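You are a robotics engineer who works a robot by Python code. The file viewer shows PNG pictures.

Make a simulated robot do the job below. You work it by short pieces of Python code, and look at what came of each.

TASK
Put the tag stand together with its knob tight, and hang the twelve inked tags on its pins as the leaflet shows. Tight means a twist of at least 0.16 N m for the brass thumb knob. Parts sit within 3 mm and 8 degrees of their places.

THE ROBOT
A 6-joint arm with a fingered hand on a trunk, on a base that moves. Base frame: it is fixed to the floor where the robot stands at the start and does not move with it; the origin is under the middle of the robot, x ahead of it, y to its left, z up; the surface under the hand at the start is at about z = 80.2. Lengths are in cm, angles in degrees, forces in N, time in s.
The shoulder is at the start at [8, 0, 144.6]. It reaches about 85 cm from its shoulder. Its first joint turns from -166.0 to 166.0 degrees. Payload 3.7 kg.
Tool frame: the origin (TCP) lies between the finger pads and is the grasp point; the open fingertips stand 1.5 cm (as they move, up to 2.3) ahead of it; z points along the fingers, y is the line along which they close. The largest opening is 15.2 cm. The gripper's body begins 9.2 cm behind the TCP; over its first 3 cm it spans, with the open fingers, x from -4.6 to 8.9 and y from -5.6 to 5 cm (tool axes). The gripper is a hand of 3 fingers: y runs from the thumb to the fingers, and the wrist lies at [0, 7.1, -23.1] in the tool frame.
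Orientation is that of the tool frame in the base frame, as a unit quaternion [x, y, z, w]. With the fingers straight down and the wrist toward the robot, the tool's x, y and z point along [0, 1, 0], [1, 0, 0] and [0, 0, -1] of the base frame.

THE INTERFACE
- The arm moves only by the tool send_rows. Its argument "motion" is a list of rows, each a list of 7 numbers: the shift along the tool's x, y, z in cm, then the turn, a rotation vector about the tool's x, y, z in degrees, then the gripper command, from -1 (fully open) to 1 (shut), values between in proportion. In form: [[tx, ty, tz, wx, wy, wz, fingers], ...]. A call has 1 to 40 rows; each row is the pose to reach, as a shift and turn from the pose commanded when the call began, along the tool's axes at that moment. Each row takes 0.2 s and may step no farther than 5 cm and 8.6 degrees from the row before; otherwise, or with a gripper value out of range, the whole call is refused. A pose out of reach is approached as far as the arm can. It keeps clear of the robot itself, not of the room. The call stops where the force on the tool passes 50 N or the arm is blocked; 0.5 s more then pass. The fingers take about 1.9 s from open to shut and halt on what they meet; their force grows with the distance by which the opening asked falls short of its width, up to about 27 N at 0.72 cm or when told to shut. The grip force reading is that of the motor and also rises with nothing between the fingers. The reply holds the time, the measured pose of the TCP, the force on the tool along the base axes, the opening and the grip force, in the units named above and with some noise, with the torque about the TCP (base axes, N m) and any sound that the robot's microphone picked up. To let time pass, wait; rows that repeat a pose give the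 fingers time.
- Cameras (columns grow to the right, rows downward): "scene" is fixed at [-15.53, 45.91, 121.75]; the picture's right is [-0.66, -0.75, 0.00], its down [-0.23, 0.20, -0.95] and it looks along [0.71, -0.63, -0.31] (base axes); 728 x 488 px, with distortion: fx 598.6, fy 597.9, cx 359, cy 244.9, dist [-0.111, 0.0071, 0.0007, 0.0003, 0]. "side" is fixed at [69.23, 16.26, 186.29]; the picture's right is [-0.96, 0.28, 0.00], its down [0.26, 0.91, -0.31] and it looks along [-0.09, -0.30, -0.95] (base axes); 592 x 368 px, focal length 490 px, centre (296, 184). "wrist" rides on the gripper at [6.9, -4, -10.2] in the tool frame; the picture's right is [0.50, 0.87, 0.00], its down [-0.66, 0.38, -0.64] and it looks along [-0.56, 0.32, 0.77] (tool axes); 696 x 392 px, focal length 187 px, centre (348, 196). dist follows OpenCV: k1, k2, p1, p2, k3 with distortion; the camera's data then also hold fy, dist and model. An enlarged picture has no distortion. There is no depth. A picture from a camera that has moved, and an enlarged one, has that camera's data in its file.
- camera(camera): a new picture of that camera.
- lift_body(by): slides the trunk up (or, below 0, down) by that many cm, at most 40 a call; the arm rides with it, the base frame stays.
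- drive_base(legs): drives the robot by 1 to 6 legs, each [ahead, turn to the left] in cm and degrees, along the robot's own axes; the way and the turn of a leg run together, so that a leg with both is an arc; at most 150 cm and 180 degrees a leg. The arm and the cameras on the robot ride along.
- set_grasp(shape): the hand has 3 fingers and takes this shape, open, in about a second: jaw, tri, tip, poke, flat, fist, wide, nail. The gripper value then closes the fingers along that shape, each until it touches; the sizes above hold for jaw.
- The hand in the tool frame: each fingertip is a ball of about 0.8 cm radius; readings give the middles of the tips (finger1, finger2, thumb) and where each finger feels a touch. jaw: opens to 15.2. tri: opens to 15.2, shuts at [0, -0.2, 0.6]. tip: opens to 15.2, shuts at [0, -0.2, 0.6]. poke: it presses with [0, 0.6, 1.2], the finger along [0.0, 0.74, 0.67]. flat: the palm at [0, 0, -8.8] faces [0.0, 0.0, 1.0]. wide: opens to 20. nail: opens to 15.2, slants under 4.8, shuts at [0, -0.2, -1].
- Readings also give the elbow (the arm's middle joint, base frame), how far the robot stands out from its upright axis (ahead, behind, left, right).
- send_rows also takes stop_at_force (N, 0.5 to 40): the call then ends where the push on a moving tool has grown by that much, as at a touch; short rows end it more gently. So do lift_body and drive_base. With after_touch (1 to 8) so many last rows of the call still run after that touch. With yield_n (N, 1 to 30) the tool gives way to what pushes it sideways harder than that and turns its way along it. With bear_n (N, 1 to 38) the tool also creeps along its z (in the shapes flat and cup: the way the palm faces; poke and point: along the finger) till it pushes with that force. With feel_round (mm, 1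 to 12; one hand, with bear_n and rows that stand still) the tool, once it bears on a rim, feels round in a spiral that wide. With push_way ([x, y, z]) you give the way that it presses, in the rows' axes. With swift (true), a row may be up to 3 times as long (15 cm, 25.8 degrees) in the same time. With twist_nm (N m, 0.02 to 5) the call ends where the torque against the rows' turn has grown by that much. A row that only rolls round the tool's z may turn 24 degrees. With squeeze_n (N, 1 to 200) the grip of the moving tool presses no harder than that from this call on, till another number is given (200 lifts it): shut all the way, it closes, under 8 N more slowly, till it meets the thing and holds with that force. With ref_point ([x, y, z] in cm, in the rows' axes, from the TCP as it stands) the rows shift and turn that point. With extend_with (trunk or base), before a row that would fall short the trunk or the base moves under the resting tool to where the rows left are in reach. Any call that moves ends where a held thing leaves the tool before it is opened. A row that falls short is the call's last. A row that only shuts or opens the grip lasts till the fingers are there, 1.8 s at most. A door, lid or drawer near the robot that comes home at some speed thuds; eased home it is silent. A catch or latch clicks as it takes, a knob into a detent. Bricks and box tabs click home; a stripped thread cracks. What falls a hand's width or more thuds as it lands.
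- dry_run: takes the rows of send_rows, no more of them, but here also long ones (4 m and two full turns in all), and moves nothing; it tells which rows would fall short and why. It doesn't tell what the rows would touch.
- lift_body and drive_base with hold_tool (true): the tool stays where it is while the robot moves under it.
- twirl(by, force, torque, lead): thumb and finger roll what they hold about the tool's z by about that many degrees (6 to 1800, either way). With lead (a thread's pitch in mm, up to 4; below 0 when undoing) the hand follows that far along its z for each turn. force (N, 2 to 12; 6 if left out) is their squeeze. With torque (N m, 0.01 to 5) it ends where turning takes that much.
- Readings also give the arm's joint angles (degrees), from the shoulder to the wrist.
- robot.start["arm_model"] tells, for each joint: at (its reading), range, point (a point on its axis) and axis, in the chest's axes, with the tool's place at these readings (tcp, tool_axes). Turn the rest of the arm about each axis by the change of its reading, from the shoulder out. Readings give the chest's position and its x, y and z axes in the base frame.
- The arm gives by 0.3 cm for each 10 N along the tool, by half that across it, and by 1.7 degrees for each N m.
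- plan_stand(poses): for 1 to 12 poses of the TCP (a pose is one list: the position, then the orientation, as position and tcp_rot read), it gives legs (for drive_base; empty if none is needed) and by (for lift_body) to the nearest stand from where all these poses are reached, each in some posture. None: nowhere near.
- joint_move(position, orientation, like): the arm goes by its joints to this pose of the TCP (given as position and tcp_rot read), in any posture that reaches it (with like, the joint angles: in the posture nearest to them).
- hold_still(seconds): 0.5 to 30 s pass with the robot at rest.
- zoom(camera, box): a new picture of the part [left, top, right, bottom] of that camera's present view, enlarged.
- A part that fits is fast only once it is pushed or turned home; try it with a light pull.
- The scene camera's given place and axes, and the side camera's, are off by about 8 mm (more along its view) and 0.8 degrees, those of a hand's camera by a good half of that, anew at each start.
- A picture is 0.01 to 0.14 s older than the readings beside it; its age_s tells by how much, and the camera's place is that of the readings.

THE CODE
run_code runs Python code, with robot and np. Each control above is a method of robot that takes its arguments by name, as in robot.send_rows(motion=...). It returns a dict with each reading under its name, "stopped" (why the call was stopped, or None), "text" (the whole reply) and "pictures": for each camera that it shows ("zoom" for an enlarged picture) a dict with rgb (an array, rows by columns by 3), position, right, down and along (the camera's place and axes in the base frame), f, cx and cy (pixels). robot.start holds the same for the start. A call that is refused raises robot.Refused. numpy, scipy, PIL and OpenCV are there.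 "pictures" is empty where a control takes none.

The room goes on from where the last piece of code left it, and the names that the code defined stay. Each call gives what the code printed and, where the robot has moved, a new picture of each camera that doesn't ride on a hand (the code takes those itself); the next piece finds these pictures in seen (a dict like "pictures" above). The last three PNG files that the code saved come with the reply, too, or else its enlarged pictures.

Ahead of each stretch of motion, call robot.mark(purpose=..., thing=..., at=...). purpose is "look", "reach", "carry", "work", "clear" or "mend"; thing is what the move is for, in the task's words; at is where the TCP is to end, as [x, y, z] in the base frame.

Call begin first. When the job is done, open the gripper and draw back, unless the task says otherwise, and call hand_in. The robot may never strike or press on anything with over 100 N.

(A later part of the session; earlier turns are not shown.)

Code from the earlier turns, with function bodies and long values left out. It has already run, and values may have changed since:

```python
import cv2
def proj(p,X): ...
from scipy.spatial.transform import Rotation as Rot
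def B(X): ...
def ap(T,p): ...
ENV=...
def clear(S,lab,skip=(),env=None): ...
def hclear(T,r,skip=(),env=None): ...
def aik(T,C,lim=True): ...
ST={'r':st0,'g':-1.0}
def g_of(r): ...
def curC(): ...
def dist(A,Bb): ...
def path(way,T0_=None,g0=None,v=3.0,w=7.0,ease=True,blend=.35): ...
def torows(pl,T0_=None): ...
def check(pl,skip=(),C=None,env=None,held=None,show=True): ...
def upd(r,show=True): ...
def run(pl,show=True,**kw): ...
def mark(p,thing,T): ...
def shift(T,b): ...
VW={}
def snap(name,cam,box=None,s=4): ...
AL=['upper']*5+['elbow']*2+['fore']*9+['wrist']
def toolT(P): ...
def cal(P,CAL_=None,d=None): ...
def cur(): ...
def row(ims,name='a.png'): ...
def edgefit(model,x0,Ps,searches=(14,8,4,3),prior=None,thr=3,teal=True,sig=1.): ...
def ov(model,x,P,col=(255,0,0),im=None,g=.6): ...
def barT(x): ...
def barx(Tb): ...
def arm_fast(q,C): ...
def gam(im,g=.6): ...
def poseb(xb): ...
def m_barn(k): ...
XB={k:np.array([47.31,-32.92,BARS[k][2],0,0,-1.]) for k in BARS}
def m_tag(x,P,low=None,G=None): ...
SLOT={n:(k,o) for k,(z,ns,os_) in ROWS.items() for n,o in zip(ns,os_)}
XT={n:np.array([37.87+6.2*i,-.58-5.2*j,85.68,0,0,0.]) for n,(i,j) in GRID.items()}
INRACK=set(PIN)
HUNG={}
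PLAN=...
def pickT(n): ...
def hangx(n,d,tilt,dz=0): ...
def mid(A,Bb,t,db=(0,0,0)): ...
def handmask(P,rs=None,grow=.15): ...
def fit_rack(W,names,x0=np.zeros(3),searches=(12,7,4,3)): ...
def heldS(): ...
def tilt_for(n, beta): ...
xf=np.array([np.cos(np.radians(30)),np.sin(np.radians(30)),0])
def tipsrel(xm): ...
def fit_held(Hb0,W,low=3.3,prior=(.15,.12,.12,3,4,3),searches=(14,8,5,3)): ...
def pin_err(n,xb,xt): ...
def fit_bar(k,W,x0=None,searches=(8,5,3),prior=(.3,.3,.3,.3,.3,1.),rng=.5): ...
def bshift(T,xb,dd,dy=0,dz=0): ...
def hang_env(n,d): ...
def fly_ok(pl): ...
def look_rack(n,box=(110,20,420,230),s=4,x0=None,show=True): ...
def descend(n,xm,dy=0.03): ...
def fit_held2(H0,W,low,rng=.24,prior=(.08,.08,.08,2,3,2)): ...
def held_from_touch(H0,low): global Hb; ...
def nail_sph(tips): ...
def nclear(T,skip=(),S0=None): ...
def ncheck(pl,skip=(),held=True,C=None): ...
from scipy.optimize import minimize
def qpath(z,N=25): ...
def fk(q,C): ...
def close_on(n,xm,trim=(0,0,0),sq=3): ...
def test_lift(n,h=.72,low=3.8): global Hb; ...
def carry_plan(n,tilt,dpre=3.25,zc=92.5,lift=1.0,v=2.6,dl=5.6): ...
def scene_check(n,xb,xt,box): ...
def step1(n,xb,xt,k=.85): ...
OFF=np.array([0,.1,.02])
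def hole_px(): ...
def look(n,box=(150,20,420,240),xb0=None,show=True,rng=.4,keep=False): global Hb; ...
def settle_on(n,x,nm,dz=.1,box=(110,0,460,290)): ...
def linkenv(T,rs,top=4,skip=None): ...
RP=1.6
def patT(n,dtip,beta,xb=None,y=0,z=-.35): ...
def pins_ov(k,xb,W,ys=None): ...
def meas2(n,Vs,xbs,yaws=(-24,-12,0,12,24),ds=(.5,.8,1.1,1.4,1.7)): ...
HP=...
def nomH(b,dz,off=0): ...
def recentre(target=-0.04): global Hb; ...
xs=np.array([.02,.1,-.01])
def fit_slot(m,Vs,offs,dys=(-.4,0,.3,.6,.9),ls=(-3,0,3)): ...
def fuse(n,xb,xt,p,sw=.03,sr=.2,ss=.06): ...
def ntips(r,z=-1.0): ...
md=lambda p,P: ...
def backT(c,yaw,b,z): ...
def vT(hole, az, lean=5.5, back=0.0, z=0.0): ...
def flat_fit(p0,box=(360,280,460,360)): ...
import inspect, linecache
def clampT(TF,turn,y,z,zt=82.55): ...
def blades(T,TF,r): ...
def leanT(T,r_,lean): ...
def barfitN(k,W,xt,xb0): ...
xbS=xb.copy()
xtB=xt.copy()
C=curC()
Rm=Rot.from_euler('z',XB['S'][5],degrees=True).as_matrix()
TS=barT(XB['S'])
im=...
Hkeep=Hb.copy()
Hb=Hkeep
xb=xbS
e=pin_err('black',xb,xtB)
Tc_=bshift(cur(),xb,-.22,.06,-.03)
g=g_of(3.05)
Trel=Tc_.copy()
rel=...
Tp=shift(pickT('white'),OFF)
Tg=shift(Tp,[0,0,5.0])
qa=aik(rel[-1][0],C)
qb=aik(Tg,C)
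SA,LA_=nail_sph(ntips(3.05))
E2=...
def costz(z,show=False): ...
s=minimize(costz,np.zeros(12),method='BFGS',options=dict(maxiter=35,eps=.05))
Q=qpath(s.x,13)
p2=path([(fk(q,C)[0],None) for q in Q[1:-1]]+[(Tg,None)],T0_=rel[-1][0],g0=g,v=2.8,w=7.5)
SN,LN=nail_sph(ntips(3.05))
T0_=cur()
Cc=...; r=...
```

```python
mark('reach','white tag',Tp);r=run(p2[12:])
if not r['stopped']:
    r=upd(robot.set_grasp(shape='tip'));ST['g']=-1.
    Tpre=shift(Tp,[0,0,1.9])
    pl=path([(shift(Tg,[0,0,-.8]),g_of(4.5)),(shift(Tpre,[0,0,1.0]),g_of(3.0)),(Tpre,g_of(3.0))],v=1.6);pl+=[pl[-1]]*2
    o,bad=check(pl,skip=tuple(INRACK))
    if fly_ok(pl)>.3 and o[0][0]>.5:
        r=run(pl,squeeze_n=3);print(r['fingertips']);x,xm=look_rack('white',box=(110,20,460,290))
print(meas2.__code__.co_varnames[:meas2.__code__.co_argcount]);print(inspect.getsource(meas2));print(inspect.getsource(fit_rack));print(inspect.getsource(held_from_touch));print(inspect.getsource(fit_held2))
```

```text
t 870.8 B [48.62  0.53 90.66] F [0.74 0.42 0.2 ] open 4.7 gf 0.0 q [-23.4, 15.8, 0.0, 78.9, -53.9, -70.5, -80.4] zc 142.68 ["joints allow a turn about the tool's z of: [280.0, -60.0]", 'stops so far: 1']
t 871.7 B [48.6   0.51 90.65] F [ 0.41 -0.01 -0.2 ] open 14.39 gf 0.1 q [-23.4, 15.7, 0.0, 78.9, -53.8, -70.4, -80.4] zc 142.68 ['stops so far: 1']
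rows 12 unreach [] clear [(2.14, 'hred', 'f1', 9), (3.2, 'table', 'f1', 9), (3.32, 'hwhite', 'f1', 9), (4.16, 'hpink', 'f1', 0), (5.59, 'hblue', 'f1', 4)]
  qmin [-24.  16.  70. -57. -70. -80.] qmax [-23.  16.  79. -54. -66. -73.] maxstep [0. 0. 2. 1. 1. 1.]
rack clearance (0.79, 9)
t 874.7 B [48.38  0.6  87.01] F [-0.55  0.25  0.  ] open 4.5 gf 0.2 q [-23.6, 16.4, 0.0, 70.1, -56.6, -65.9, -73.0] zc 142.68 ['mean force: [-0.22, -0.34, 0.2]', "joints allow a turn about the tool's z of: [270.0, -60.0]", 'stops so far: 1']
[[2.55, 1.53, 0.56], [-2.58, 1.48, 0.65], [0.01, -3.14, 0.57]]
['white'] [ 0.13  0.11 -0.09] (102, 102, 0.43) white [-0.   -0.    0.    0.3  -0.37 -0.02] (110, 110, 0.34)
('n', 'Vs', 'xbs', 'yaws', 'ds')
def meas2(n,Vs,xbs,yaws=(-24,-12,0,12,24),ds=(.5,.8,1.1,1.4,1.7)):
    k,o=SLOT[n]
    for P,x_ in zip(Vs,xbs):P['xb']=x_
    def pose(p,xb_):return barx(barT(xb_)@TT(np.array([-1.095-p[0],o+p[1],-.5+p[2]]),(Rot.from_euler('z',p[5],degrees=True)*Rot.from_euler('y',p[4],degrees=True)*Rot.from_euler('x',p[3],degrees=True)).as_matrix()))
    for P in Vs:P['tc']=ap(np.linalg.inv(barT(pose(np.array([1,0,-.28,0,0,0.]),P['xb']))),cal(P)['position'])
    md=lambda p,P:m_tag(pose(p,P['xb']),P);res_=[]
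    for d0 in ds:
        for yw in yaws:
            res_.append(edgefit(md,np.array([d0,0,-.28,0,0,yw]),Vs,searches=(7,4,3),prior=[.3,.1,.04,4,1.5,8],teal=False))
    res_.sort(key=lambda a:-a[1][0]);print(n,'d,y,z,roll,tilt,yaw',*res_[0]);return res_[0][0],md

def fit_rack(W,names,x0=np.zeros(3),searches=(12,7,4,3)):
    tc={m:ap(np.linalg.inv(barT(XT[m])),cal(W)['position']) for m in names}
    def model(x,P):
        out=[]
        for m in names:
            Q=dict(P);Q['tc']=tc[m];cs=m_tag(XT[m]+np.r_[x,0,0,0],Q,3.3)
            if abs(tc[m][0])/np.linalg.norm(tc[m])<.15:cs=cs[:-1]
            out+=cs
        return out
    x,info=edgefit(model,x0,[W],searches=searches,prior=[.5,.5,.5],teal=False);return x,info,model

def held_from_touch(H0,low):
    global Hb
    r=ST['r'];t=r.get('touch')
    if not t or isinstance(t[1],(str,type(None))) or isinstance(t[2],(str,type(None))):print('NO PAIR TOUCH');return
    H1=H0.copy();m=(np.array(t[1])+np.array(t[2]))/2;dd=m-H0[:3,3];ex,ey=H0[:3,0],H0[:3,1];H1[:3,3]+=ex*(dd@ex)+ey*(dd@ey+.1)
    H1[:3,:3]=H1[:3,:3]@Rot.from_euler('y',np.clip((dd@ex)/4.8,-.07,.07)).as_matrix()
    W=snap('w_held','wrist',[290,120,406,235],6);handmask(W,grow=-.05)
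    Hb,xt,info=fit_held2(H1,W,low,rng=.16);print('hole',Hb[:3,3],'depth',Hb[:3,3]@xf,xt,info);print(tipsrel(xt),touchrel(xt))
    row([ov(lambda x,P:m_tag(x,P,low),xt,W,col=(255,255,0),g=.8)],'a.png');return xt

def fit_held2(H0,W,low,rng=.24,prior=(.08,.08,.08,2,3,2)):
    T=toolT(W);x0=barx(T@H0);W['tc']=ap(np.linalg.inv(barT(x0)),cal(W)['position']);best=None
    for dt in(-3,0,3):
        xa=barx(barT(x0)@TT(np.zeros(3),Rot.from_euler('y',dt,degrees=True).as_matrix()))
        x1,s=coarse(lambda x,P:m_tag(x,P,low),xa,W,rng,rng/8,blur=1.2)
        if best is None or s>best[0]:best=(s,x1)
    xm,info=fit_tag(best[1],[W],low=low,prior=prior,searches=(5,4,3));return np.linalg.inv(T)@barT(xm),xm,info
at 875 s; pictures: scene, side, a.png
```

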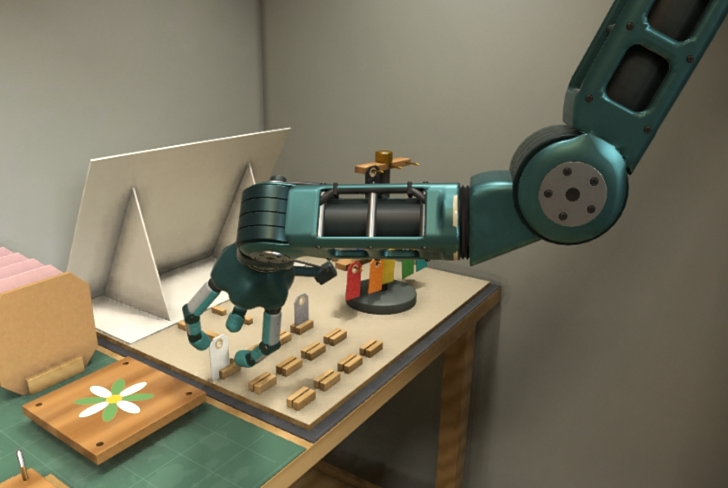

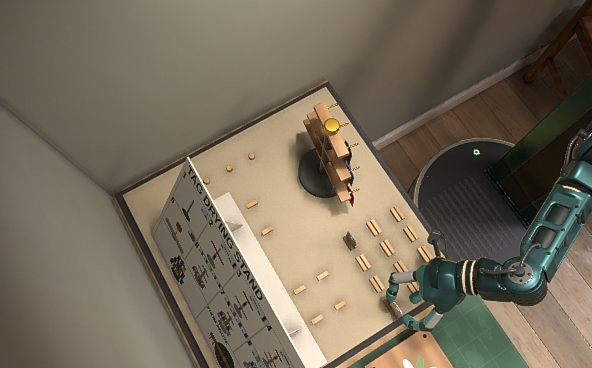

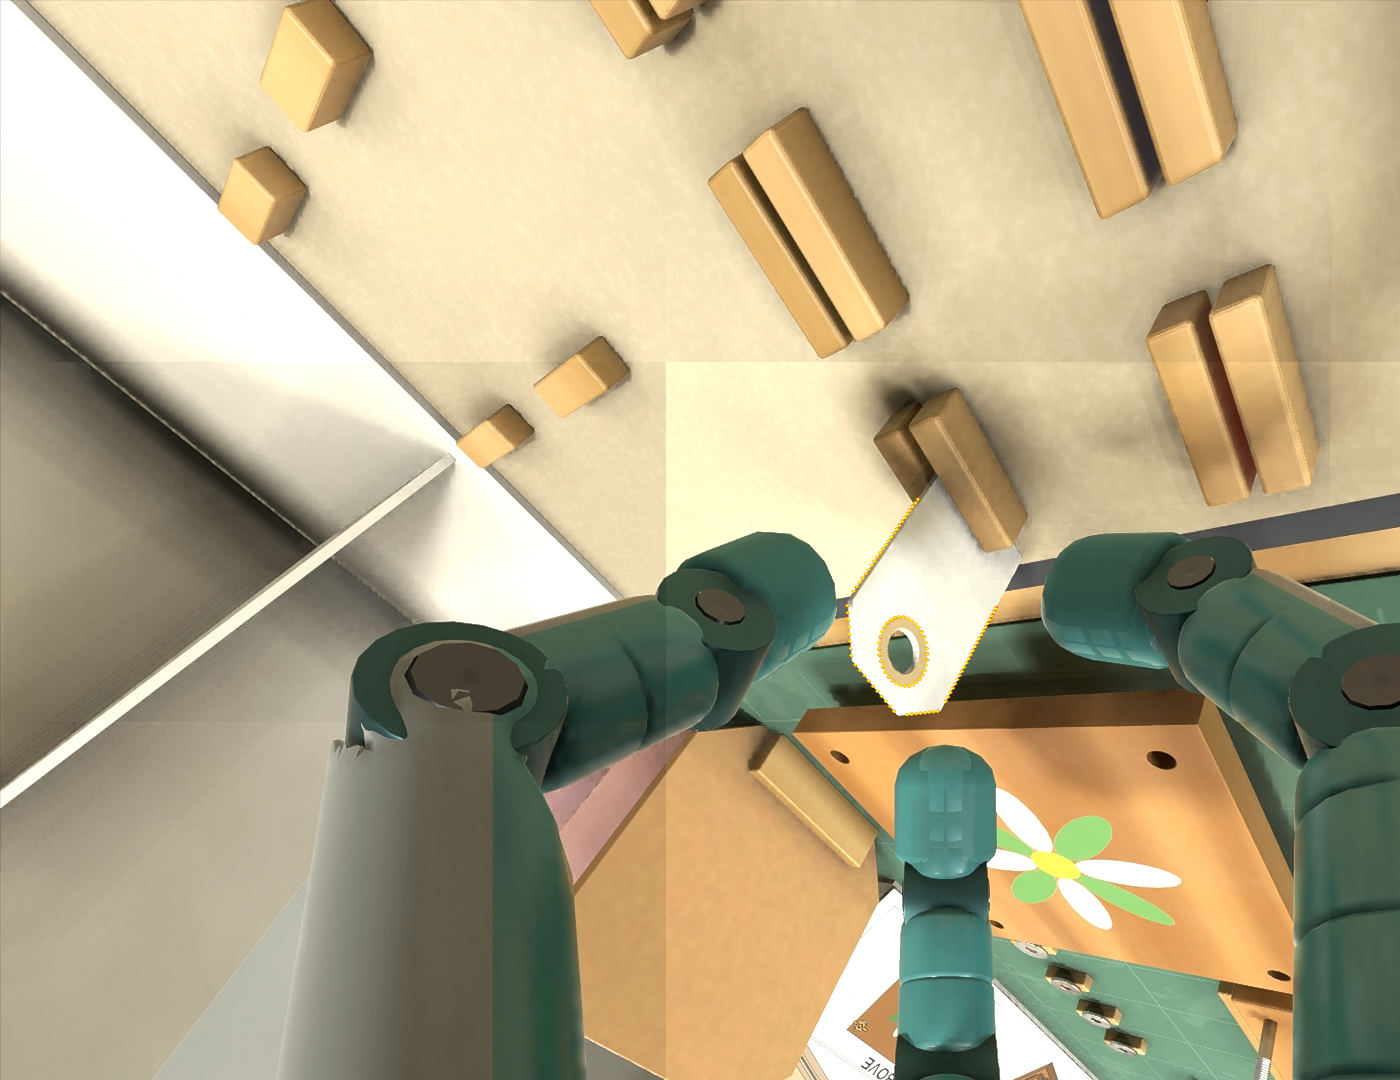

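```python
r=descend('white',xm,dy=0.)
if r and not r['stopped']:
    x,xm,tr=settle_on('white',x,['white'],dz=-.12)
    print(tipsrel(xm),-(np.linalg.inv(cur())@barT(xm))[:3,3]@xf)
    Cc=snap('Cw','scene',[185,315,265,395],6);W2=VW['w_held'];row([gam(W2['rgb'],1.),Cc['rgb']],'a.png')
```

```text
rows 7 unreach [] clear [(0.46, 'hred', 'f1', 5), (1.23, 'table', 'f1', 5), (2.83, 'hgreen', 'th', 5), (12.0, 'column', 'arm', 0), (18.42, 'hpink', 'wrist', 5)]
  qmin [-24.  17.  64. -59. -65. -72.] qmax [-24.  18.  69. -57. -63. -68.] maxstep [0. 0. 2. 1. 1. 1.]
t 876.2 B [48.82  0.78 85.42] F [ 0.51 -0.03  0.2 ] open 4.42 gf 0.1 q [-23.5, 17.5, 0.0, 64.5, -58.4, -63.2, -68.4] zc 142.68 ["joints allow a turn about the tool's z of: [270.0, -60.0]", 'stops so far: 1']
None
['white']
[0.25 0.13 0.11] (93, 94, 0.4) tag [-0.   -0.    0.    0.03  0.01 -0.04] (93, 93, 0.37)
to trim [-0.09 -0.02 -0.08]
[-0.05  0.24  0.19] (95, 95, 0.4) tag [ 0.   -0.   -0.    0.07  0.06 -0.03] (94, 94, 0.36)
left to trim [-0.03  0.03  0.03]
hole px [220.64 476.45]
[[-4.17 -0.04 -2.43]
 [-0.06  2.54 -0.26]
 [-0.1  -2.62 -0.29]] 1.7060694835607357
at 877 s; pictures: scene, side, b.png, a.png
```

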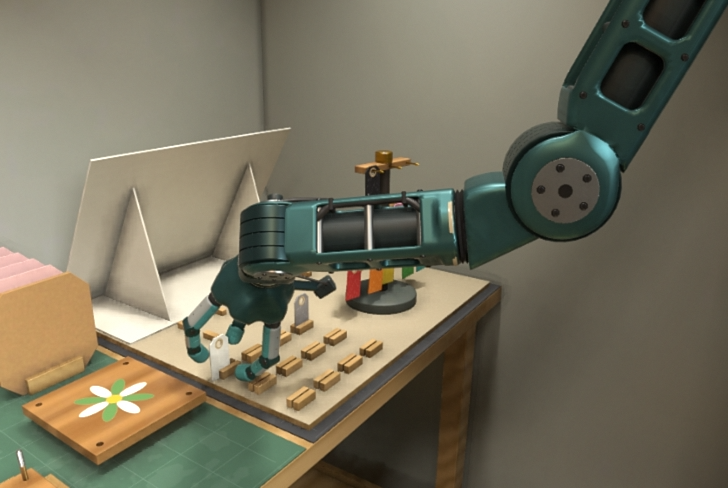

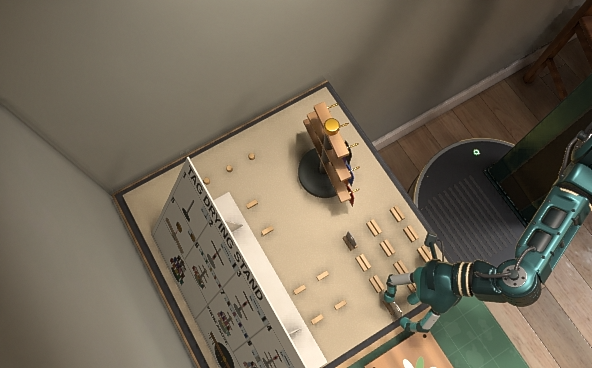

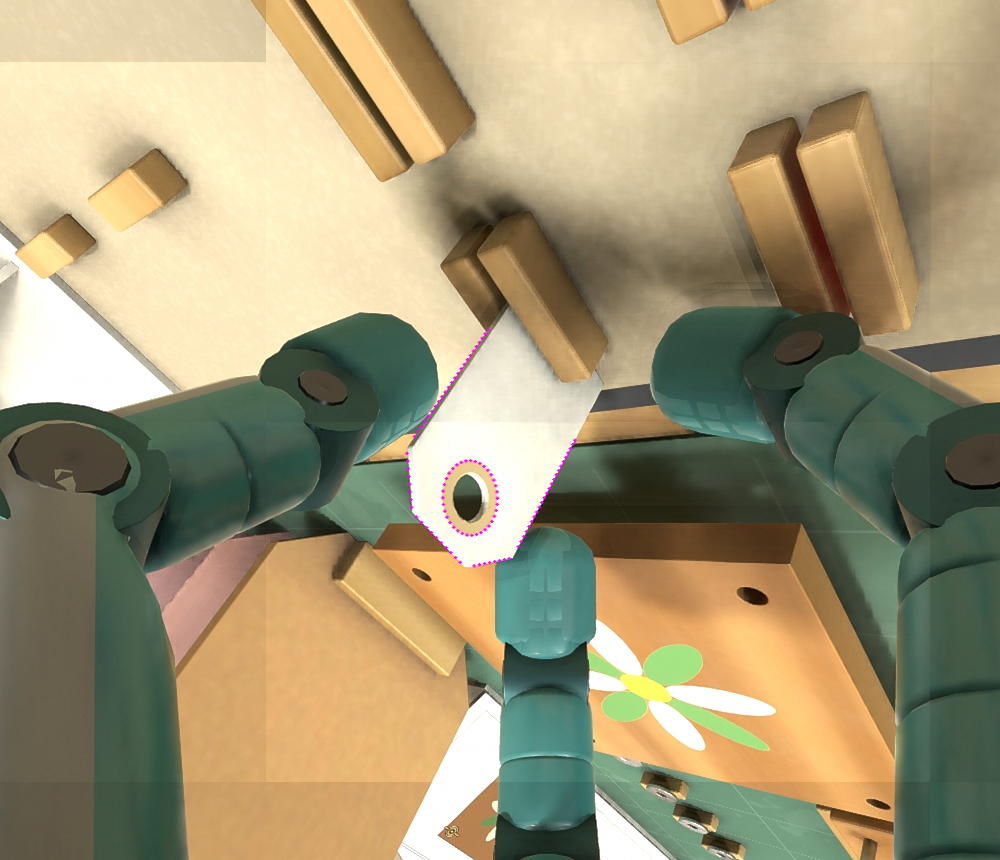

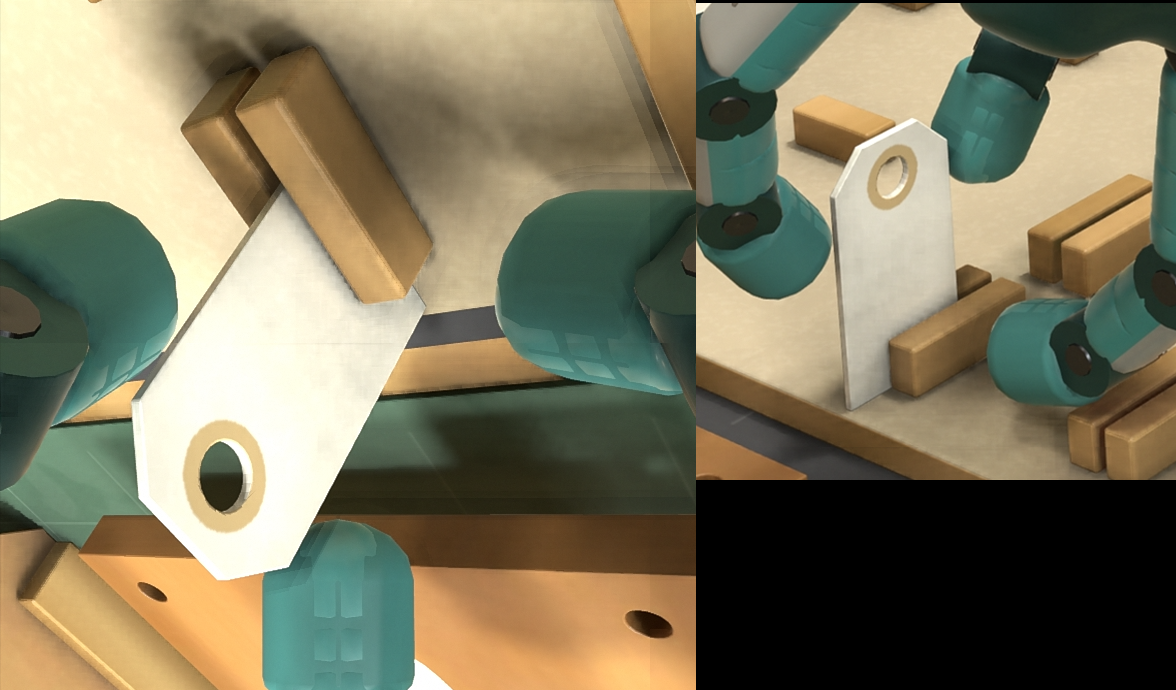

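```python
xt=close_on('white',xm,trim=(.07,.02,0))
if xt is not None:
    recentre();print(hole_px(),'depth',-Hb[:3,3]@xf,Hb[:3,3])
    Cc=snap('Cw','scene',[185,315,265,395],6);row([Cc['rgb']],'b.png')
```

```text
t 877.9 az 117.1 B [48.8   0.67 85.27] F [ 0.53  0.06 -0.5 ] M [0.02, -0.02, -0.03] gf 2.8 r [2.03 2.52 2.73] None []
[None, [-1.88, 0.73, 0.62], [-0.29, -2.08, 0.65]] [[1.75, 1.03, 0.46], [-2.19, 1.24, 0.59], [0.01, -2.73, 0.55]]
touch depth 1.2631277591147447 1.2911473670974871 before 1.7060694835607357
hole [-1.36 -0.82  0.28] depth -1.5921509049041385 [50.25  0.77 85.8   0.86 -0.85  1.34] (73, 78, 0.41)
[[-3.13  0.1  -1.83]
 [-0.09  2.2  -0.44]
 [-0.14 -2.34 -0.32]] [None, [-0.1, 1.6, -0.46], [-0.13, -1.63, -0.45]]
slide -0.06189084773172943
[224.28 478.36] depth 1.571658711164156 [-1.33 -0.83  0.25]
at 878 s; pictures: scene, side, a.png, b.png
```

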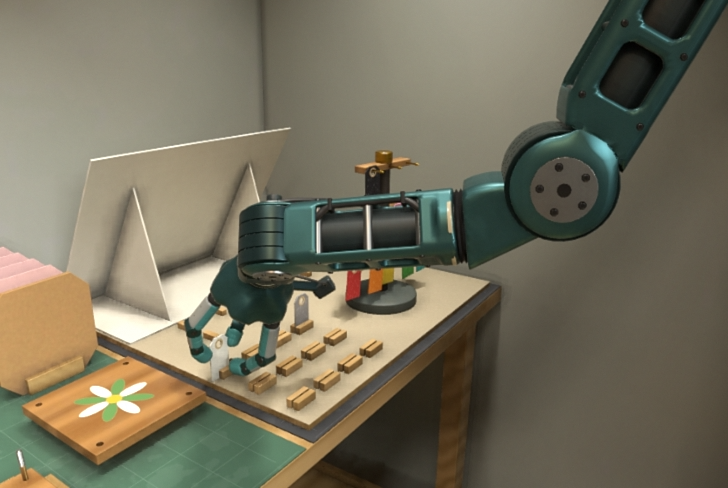

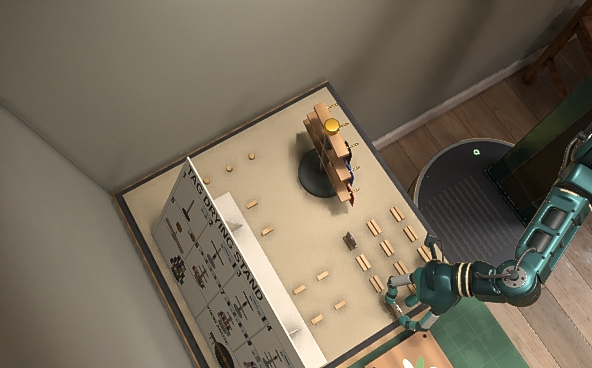

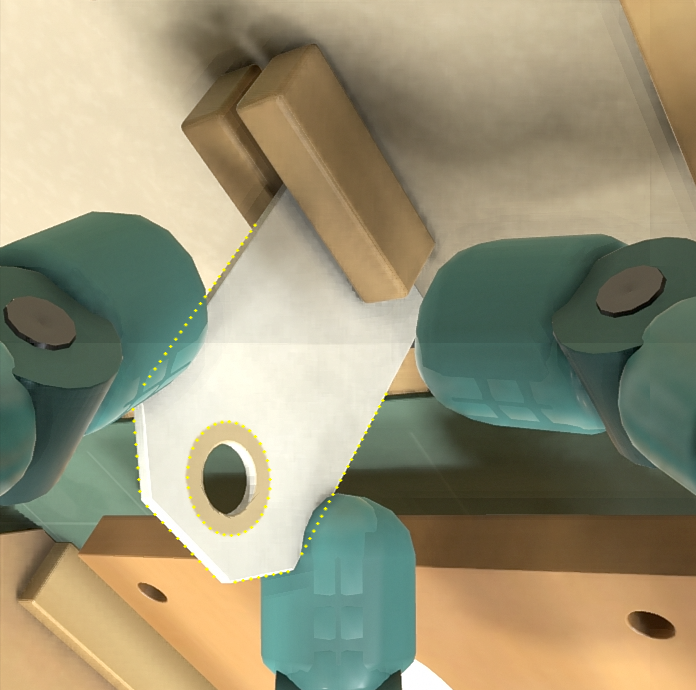

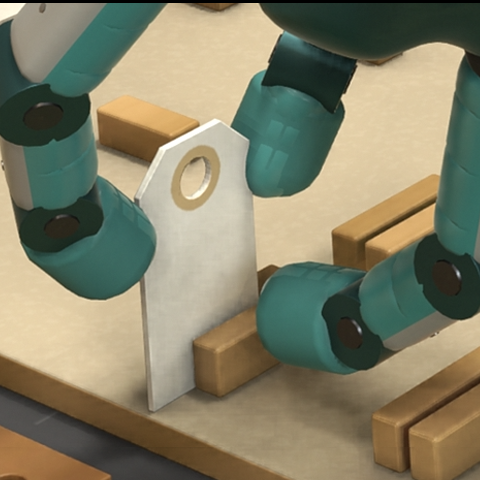

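```python
def ringshift(Wa,Wb,c):
    x0,y0=int(c[0]),int(c[1]);a=np.float32(Wa['rgb'][y0-66:y0+66,x0-50:x0+50].astype(float)@[1,0,-1.]);b=np.float32(Wb['rgb'][y0-66:y0+66,x0-50:x0+50].astype(float)@[1,0,-1.])
    a=cv2.GaussianBlur(a,(0,0),1.5);b=cv2.GaussianBlur(b,(0,0),1.5);Mx=np.eye(2,3,dtype=np.float32)
    _,Mx=cv2.findTransformECC(a,b,Mx,cv2.MOTION_TRANSLATION,(3,100,1e-6));return Mx[:,2]
n='white';mark('carry',n+' tag',poseb(hangx(n,1.55,2)));p0=hole_px();W0=VW['w_held']
if test_lift(n):
    recentre();p1=hole_px();W1=VW['w_held'];print('hole px',p0,p1,'depth',-Hb[:3,3]@xf,ringshift(W0,W1,p0))
    r=upd(robot.hold_still(seconds=2.));W2=snap('w_held2','wrist',[290,120,406,235],6);print('creep px',ringshift(W1,W2,p1),r.get('touch'),r['fingertips'])
```

```text
t 879.0 az 117.1 B [48.71  0.77 85.84] F [-0.5  -0.69 -0.3 ] M [-0.01, 0.0, 0.03] gf 3.1 r [2.03 2.52 2.73] None []
[None, [-1.89, 0.7, 0.58], [-0.29, -2.12, 0.6]] [[1.75, 1.03, 0.46], [-2.19, 1.24, 0.59], [0.01, -2.73, 0.55]]
touch depth 1.2867880131525893 1.3111473670974871 apart 3.242344830520036
hole [-1.35 -0.83  0.28] depth 1.5807293081575675 was 1.571658711164156 [50.29  0.73 86.48  1.4  -1.14  1.34] (75, 78, 0.42)
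[[-3.13  0.09 -1.81]
 [-0.08  2.21 -0.46]
 [-0.12 -2.33 -0.3 ]] [None, [-0.09, 1.59, -0.44], [-0.13, -1.65, -0.38]]
slide -0.046091202174548554
hole px [224.28 478.36] [224.45 477.84] depth 1.5654794348197827 [ 0.37 -1.  ]
t 881.1 B [48.71  0.77 85.83] F [ 0.26 -0.18 -0.2 ] open 3.41 gf 2.7 q [-23.5, 17.2, 0.0, 66.2, -57.8, -63.9, -69.8] zc 142.68 ['mean force: [-0.11, -0.03, -0.15]', 'touch: [-, [-1.92, 0.68, 0.64], [-0.27, -2.03, 0.67]]', 'stops so far: 1']
creep px [0.48 0.52] [None, [-1.92, 0.68, 0.64], [-0.27, -2.03, 0.67]] [[1.75, 1.03, 0.46], [-2.19, 1.24, 0.59], [0.01, -2.73, 0.55]]
at 881 s; pictures: scene, side, a.png
```

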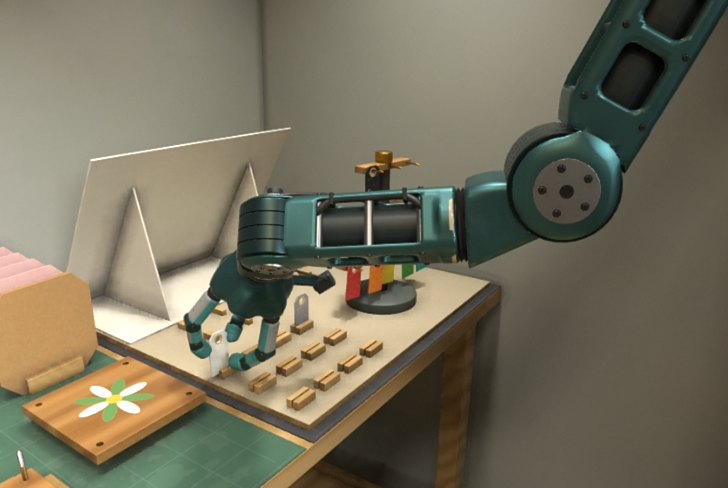

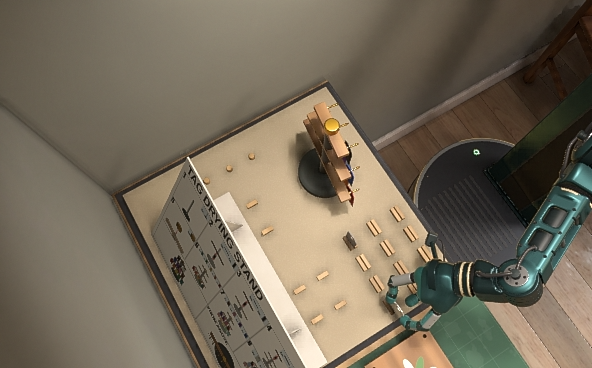

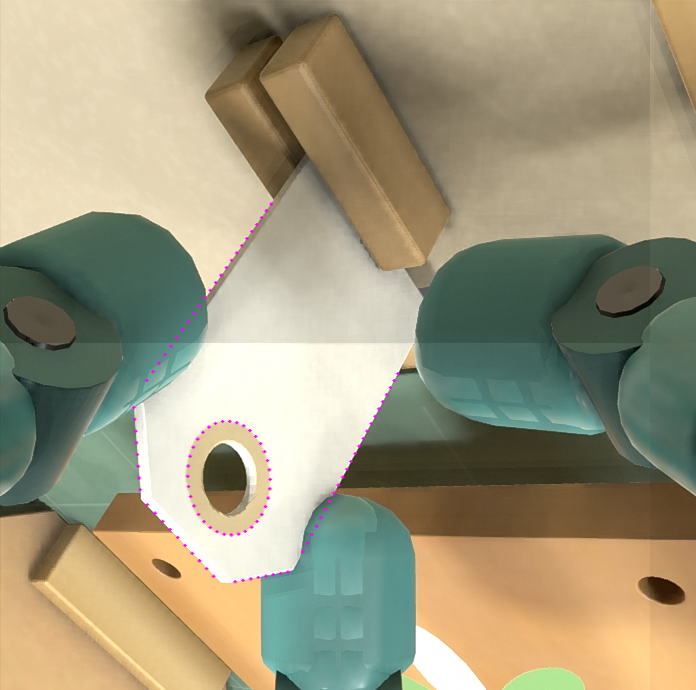

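```python
INRACK.discard(n);ENV.pop(n,None);C=curC()
tl=tilt_for(n,31);T=poseb(hangx(n,1.55,tl,-.1));print('tilt',tl,linkenv(T,[2.1,2.92,2.92],5))
pl=carry_plan(n,tl,v=2.5,dl=6.2);o,bad=check(pl[4:],skip=('h'+n,),held=heldS());o2,_=check(pl[4:-4],skip=('h'+n,),held=heldS());print([B(ap(T_,Hb[:3,3])).round(1) for T_,g_ in pl[::2]])
if not bad and o[0][0]>.3 and o2[0][0]>.6:
    r=run(pl);print(r.get('touch'),r['fingertips'])
    if not r['stopped']:
        W2=snap('w_held2','wrist',[290,120,406,235],6);print('creep px',ringshift(W1,W2,p1))
        xb,xt,e=look(n,keep=True);p=scene_check(n,xb,xt,[345,135,445,215]);xbf=fuse(n,xb,xt,p)
```

```text
tilt 3.75 [(-0.15, 'pS1', 'f2t'), (0.26, 'post', 'f2m'), (0.49, 'barS', 'f2t'), (0.99, 'spP', 'f2t'), (1.37, 'pS0', 'tht')]
rows 21 unreach [] clear [(0.51, 'pS1', 'f2', 19), (0.59, 'pS0', 'held', 19), (1.1, 'pS0', 'th', 19), (2.12, 'barS', 'f2', 19), (2.16, 'pS2', 'f2', 15)]
  qmin [ -23.   -1.   79.  -54.  -76. -136.] qmax [ 34.  15. 121. -15. -64. -80.] maxstep [5. 2. 6. 4. 3. 5.]
rows 17 unreach [] clear [(2.01, 'pS0', 'th', 16), (2.01, 'pS1', 'f2', 16), (2.16, 'pS2', 'f2', 15), (2.38, 'pS1', 'th', 15), (2.69, 'pM3', 'held', 13)]
  qmin [ -23.   -1.   79.  -54.  -76. -133.] qmax [ 30.  15. 121. -18. -65. -80.] maxstep [5. 2. 6. 4. 3. 5.]
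[array([50.3,  0.7, 86.6]), array([50.3,  0.7, 87.5]), array([50.1,  0.4, 91.1]), array([49.3, -1.4, 95.2]), array([47.2, -5.5, 96.7]), array([45.1, -9.8, 98. ]), array([ 43. , -14.2,  99.3]), array([ 41.4, -18.6, 100.6]), array([ 40.7, -23.4, 101.5]), array([ 40.3, -28.2, 102.5]), array([ 39.8, -33.1, 103.4]), array([ 40.6, -36.3, 104. ]), array([ 41.5, -36.4, 104. ])]
t 886.2 B [ 39.81 -36.1  103.71] F [-0.34 -0.11  0.2 ] open 3.41 gf 2.9 q [33.2, 10.2, 0.0, 113.6, -16.4, -64.2, -135.1] zc 142.68 ['touch: [-, [-1.86, 0.74, 0.58], [-0.34, -2.09, 0.58]]', "joints allow a turn about the tool's z of: [80.0, -20.0]", 'stops so far: 1']
[None, [-1.86, 0.74, 0.58], [-0.34, -2.09, 0.58]] [[1.75, 1.03, 0.46], [-2.19, 1.24, 0.59], [0.01, -2.73, 0.55]]
creep px [-0.33  1.57]
bar [ 0.05  0.19 -0.05  0.01 -0.3   0.02] (81, 87, 0.48) tag (99, 99, 0.43) hole in hand [-1.33 -0.84  0.24] range 13.99 
 d,y,z [ 3.6  -0.03  0.24] tag turn [-1.17 -2.84 -1.08]
scene: tag right/up of the wrist estimate [-0.02 -0.03] (92, 99, 0.35) (46, 50, 0.77)
ray [ 0.75  0.48 -0.44] shift [ 0.02  0.01 -0.02] res [-0.  -0.2  0.1 -0.1  0.3] d,y,z [ 3.58 -0.01  0.22] [ 0.03  0.18 -0.04  0.01 -0.3   0.02]
at 886 s; pictures: scene, side, a.png, b.png
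```

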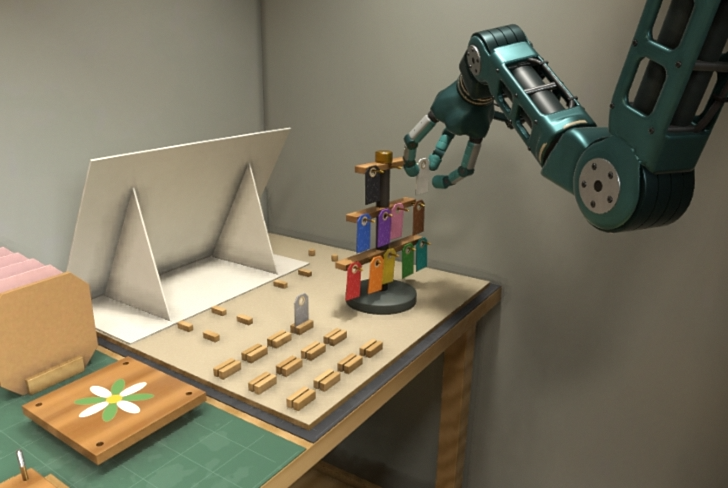

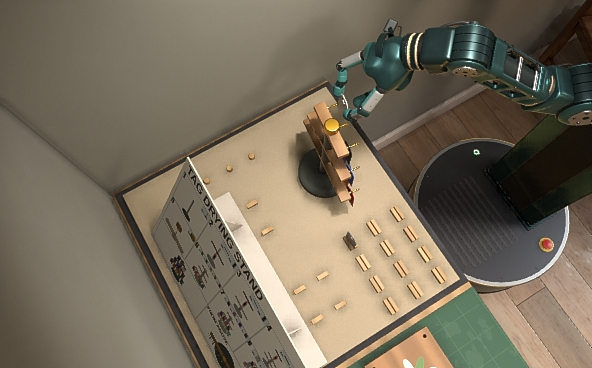

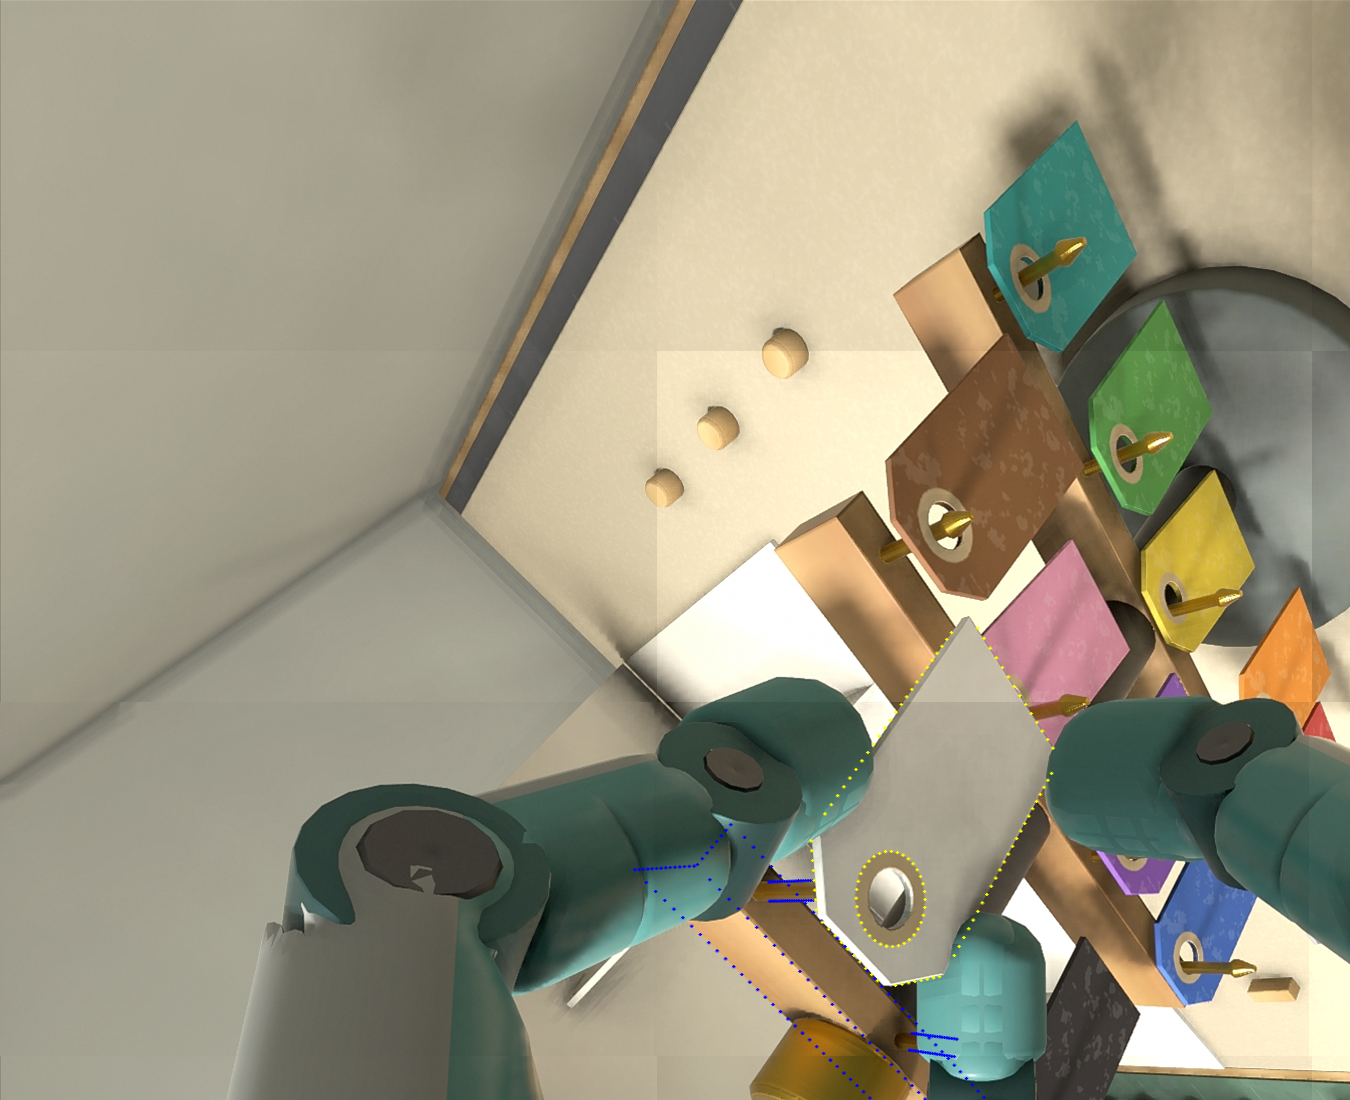

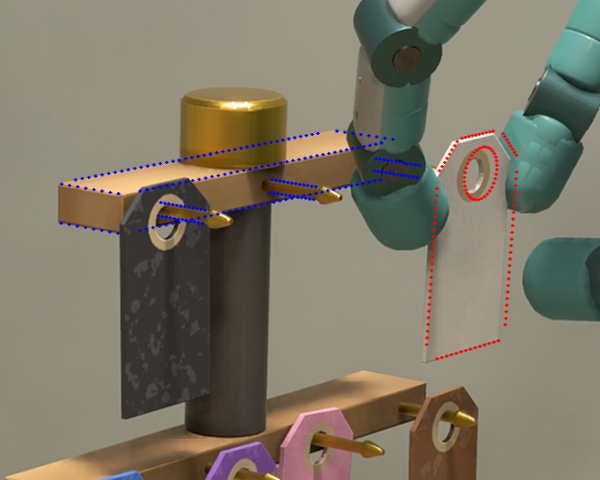

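```python
W=snap('w_last','wrist',[250,140,430,330],5);handmask(W,grow=0)
xb2=barfitN('S',W,xt,xb);print(pin_err(n,xb2,xt),xb2-XB['S'])
_,_,mm=fit_bar('S',W,xb2,rng=.1)
Cc=snap('Cz','scene',[400,145,445,200],6)
row([ov(mm,xb2,W,col=(0,0,255),im=pins_ov('S',xb2,W)),cv2.resize(gam(Cc['rgb'],1.3),None,fx=2.8,fy=2.8,interpolation=cv2.INTER_CUBIC)],'a.png')
```

```text
[-0.11 -0.03  0.04  0.08  0.08  0.01] (79, 83, 0.41)
[3.49 0.02 0.19] [-0.06  0.16 -0.01  0.09 -0.22  0.03]
at 886 s; pictures: a.png
```

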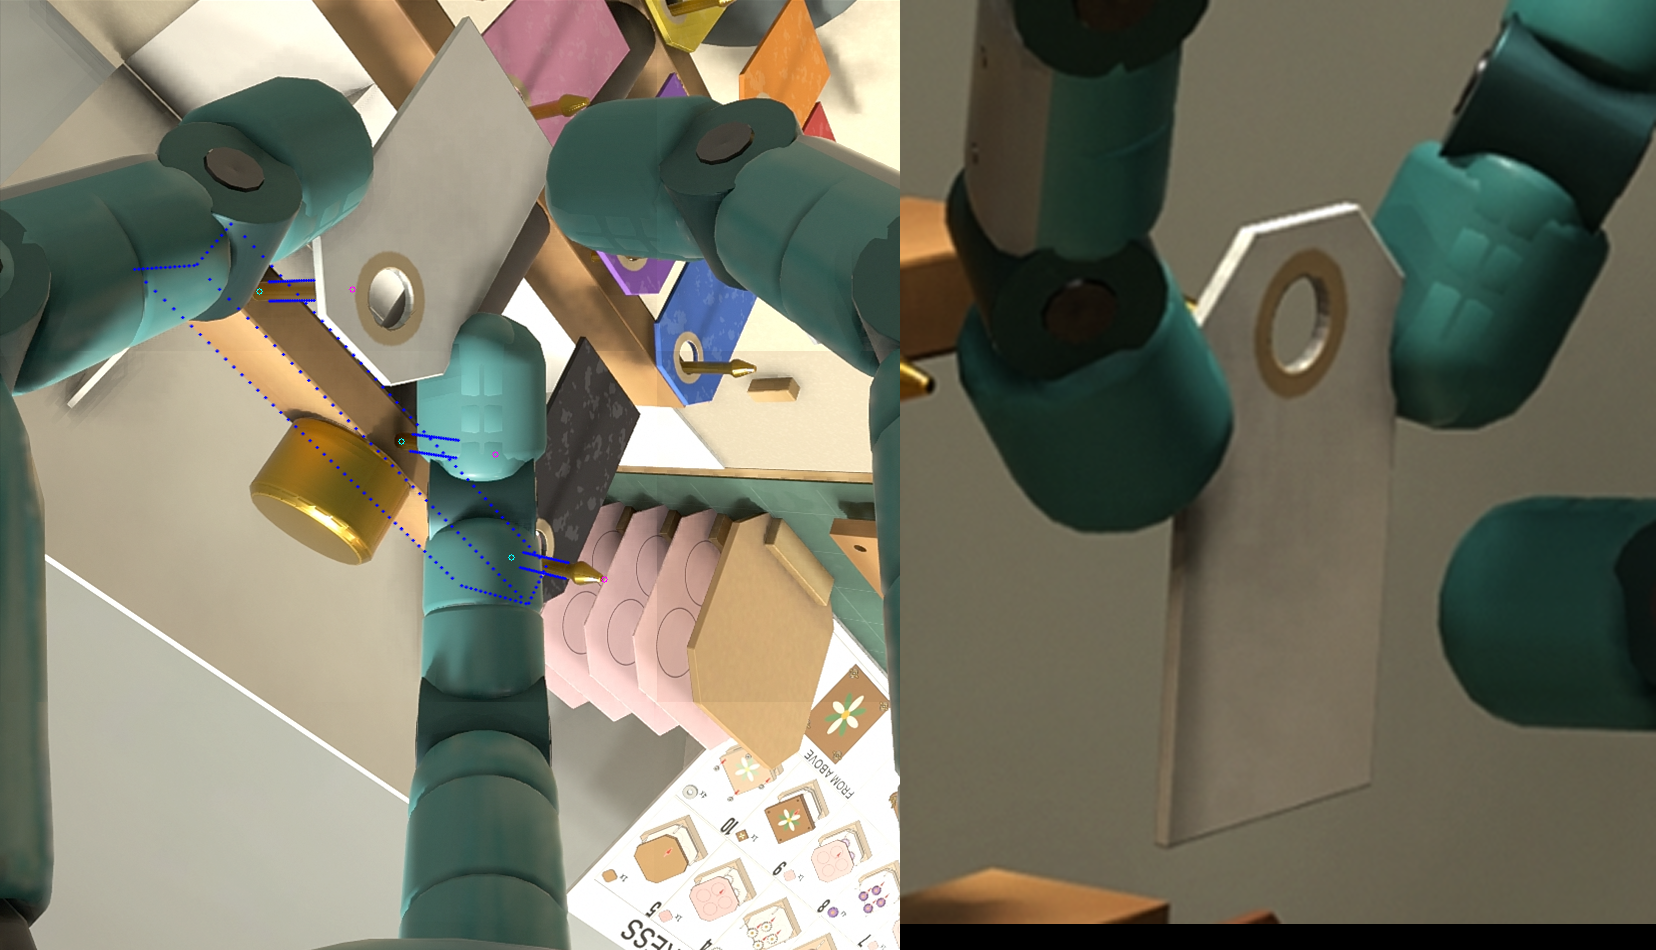

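```python
def ring_px(P,c0,rx=26,ry=34):
    im=P['rgb'].astype(float);x0,y0=int(c0[0]),int(c0[1]);sub=im[y0-ry:y0+ry,x0-rx:x0+rx];s_=(sub[...,0]-sub[...,2])/(sub.sum(2)+1)
    s_=cv2.GaussianBlur(s_,(0,0),1.2);th_=(np.percentile(s_,92)+np.percentile(s_,45))/2;m=np.uint8(s_>th_)
    cs,_=cv2.findContours(m,cv2.RETR_EXTERNAL,cv2.CHAIN_APPROX_NONE);c=max(cs,key=cv2.contourArea);el=cv2.fitEllipse(cv2.convexHull(c));return np.array(el[0])+[x0-rx,y0-ry],el[1],el[2]
def scene_ring(n,xb,xt,box,c0=None):
    k=SLOT[n][0];Cc=snap('Cs','scene',list(box),6)
    xs_,i1=edgefit(m_barn(k),XB[k],[Cc],searches=(12,6,3,3),prior=[.15,.15,.15,.1,.1,.5])
    T=barT(xs_)@np.linalg.inv(barT(xb))@barT(xt);Pc=cal(Cc);h=ap(T,np.array([-.1,0,0]));uv=proj(Pc,h)
    c,ax,an=ring_px(Cc,uv if c0 is None else c0);sc=Pc['f']/((h-Pc['position'])@Pc['along']);p=np.array([c[0]-uv[0],uv[1]-c[1]])/sc
    print('ring',c,ax,an,'model',uv,'right/up',p,i1,xs_-XB[k])
    im=ov(m_barn(k),xs_,Cc,g=.8,col=(0,0,255));cv2.circle(im,tuple(np.int32(uv.round())),1,(255,0,0),-1);cv2.ellipse(im,(tuple(c),ax,an),(0,255,0),1);row([cv2.resize(im,None,fx=2,fy=2)],'b.png');return p
p=scene_ring(n,xb2,xt,[345,135,445,215],c0=(476,173));xbf=fuse(n,xb2,xt,p)
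```

```text
ring [472.91 175.14] (30.878692626953125, 53.4724235534668) 13.323468208312988 model [476.57 173.24] right/up [-0.1  -0.05] (98, 107, 0.4) [-0.01  0.01 -0.04 -0.01 -0.   -0.03]
ray [ 0.75  0.48 -0.44] shift [ 0.08  0.05 -0.05] res [-0.  -0.   0.5  0.1  0.1] d,y,z [3.42 0.07 0.15] [-0.14  0.13  0.03  0.09 -0.22  0.03]
at 886 s; pictures: b.png
```

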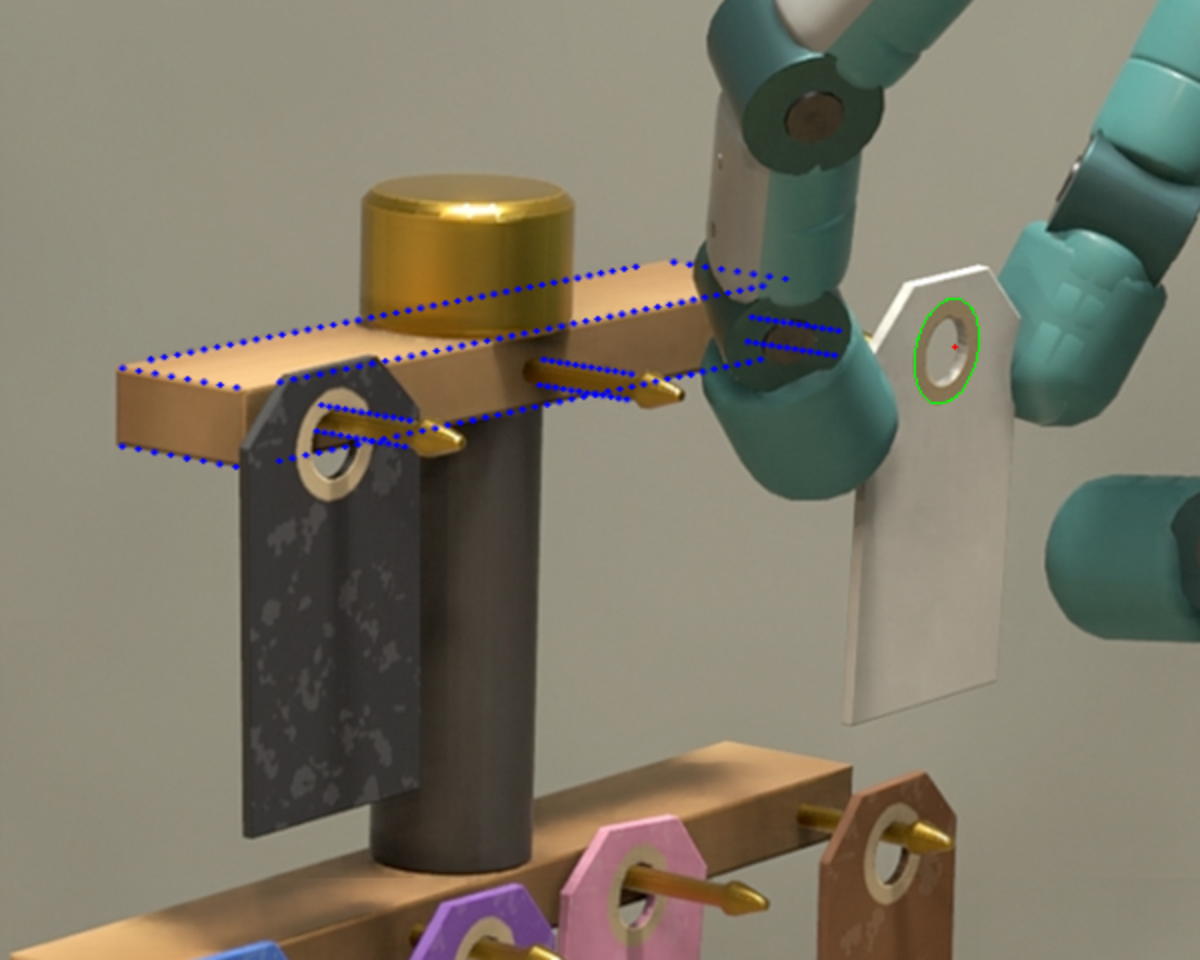

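```python
xb=xbf;r=step1(n,xb,xt,k=.95);print(r.get('touch'))
def look3(n,xb0,box=(250,140,430,330)):
    global Hb
    W=snap('w_last','wrist',list(box),5);handmask(W,grow=0);T=toolT(W);c=ap(np.linalg.inv(T),cal(W)['position']);H0=Hb.copy()
    Hb,xt,i2=fit_held(Hb,W,low=None,prior=(.1,.1,.1,3,6,3),searches=(8,5,3));Hb[:3,3]=c+(Hb[:3,3]-c)*np.linalg.norm(H0[:3,3]-c)/np.linalg.norm(Hb[:3,3]-c);xt=barx(T@Hb)
    xb=barfitN(SLOT[n][0],W,xt,xb0);print(i2,Hb[:3,3],'d,y,z',pin_err(n,xb,xt));_,_,mm=fit_bar(SLOT[n][0],W,xb,rng=.1)
    row([cv2.resize(ov(lambda x,P:m_tag(x,P),xt,W,col=(255,255,0),im=ov(mm,xb,W,col=(0,0,255),im=pins_ov(SLOT[n][0],xb,W)))[130:640,180:700],None,fx=2,fy=2)],'a.png');return xb,xt
xb2,xt=look3(n,xb);p=scene_ring(n,xb2,xt,[345,135,445,215]);xbf=fuse(n,xb2,xt,p)
```

```text
[None, [-1.94, 0.71, 0.56], [-0.3, -2.05, 0.65]]
[ 0.08 -0.01 -0.03  0.07  0.02  0.75] (87, 95, 0.57)
(100, 101, 0.45) [-1.33 -0.84  0.25] d,y,z [2.68 0.03 0.19]
ring [444.16 172.85] (30.754159927368164, 53.144744873046875) 13.518181800842285 model [451.36 169.59] right/up [-0.19 -0.09] (80, 87, 0.34) [-0.01  0.   -0.05  0.01 -0.   -0.05]
ray [ 0.76  0.47 -0.45] shift [ 0.15  0.09 -0.09] res [-0.   0.   1.   0.3  0.1] d,y,z [2.53 0.12 0.11] [-0.22  0.04  0.09  0.16 -0.21  0.78]
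at 888 s; pictures: scene, side, a.png, b.png
```

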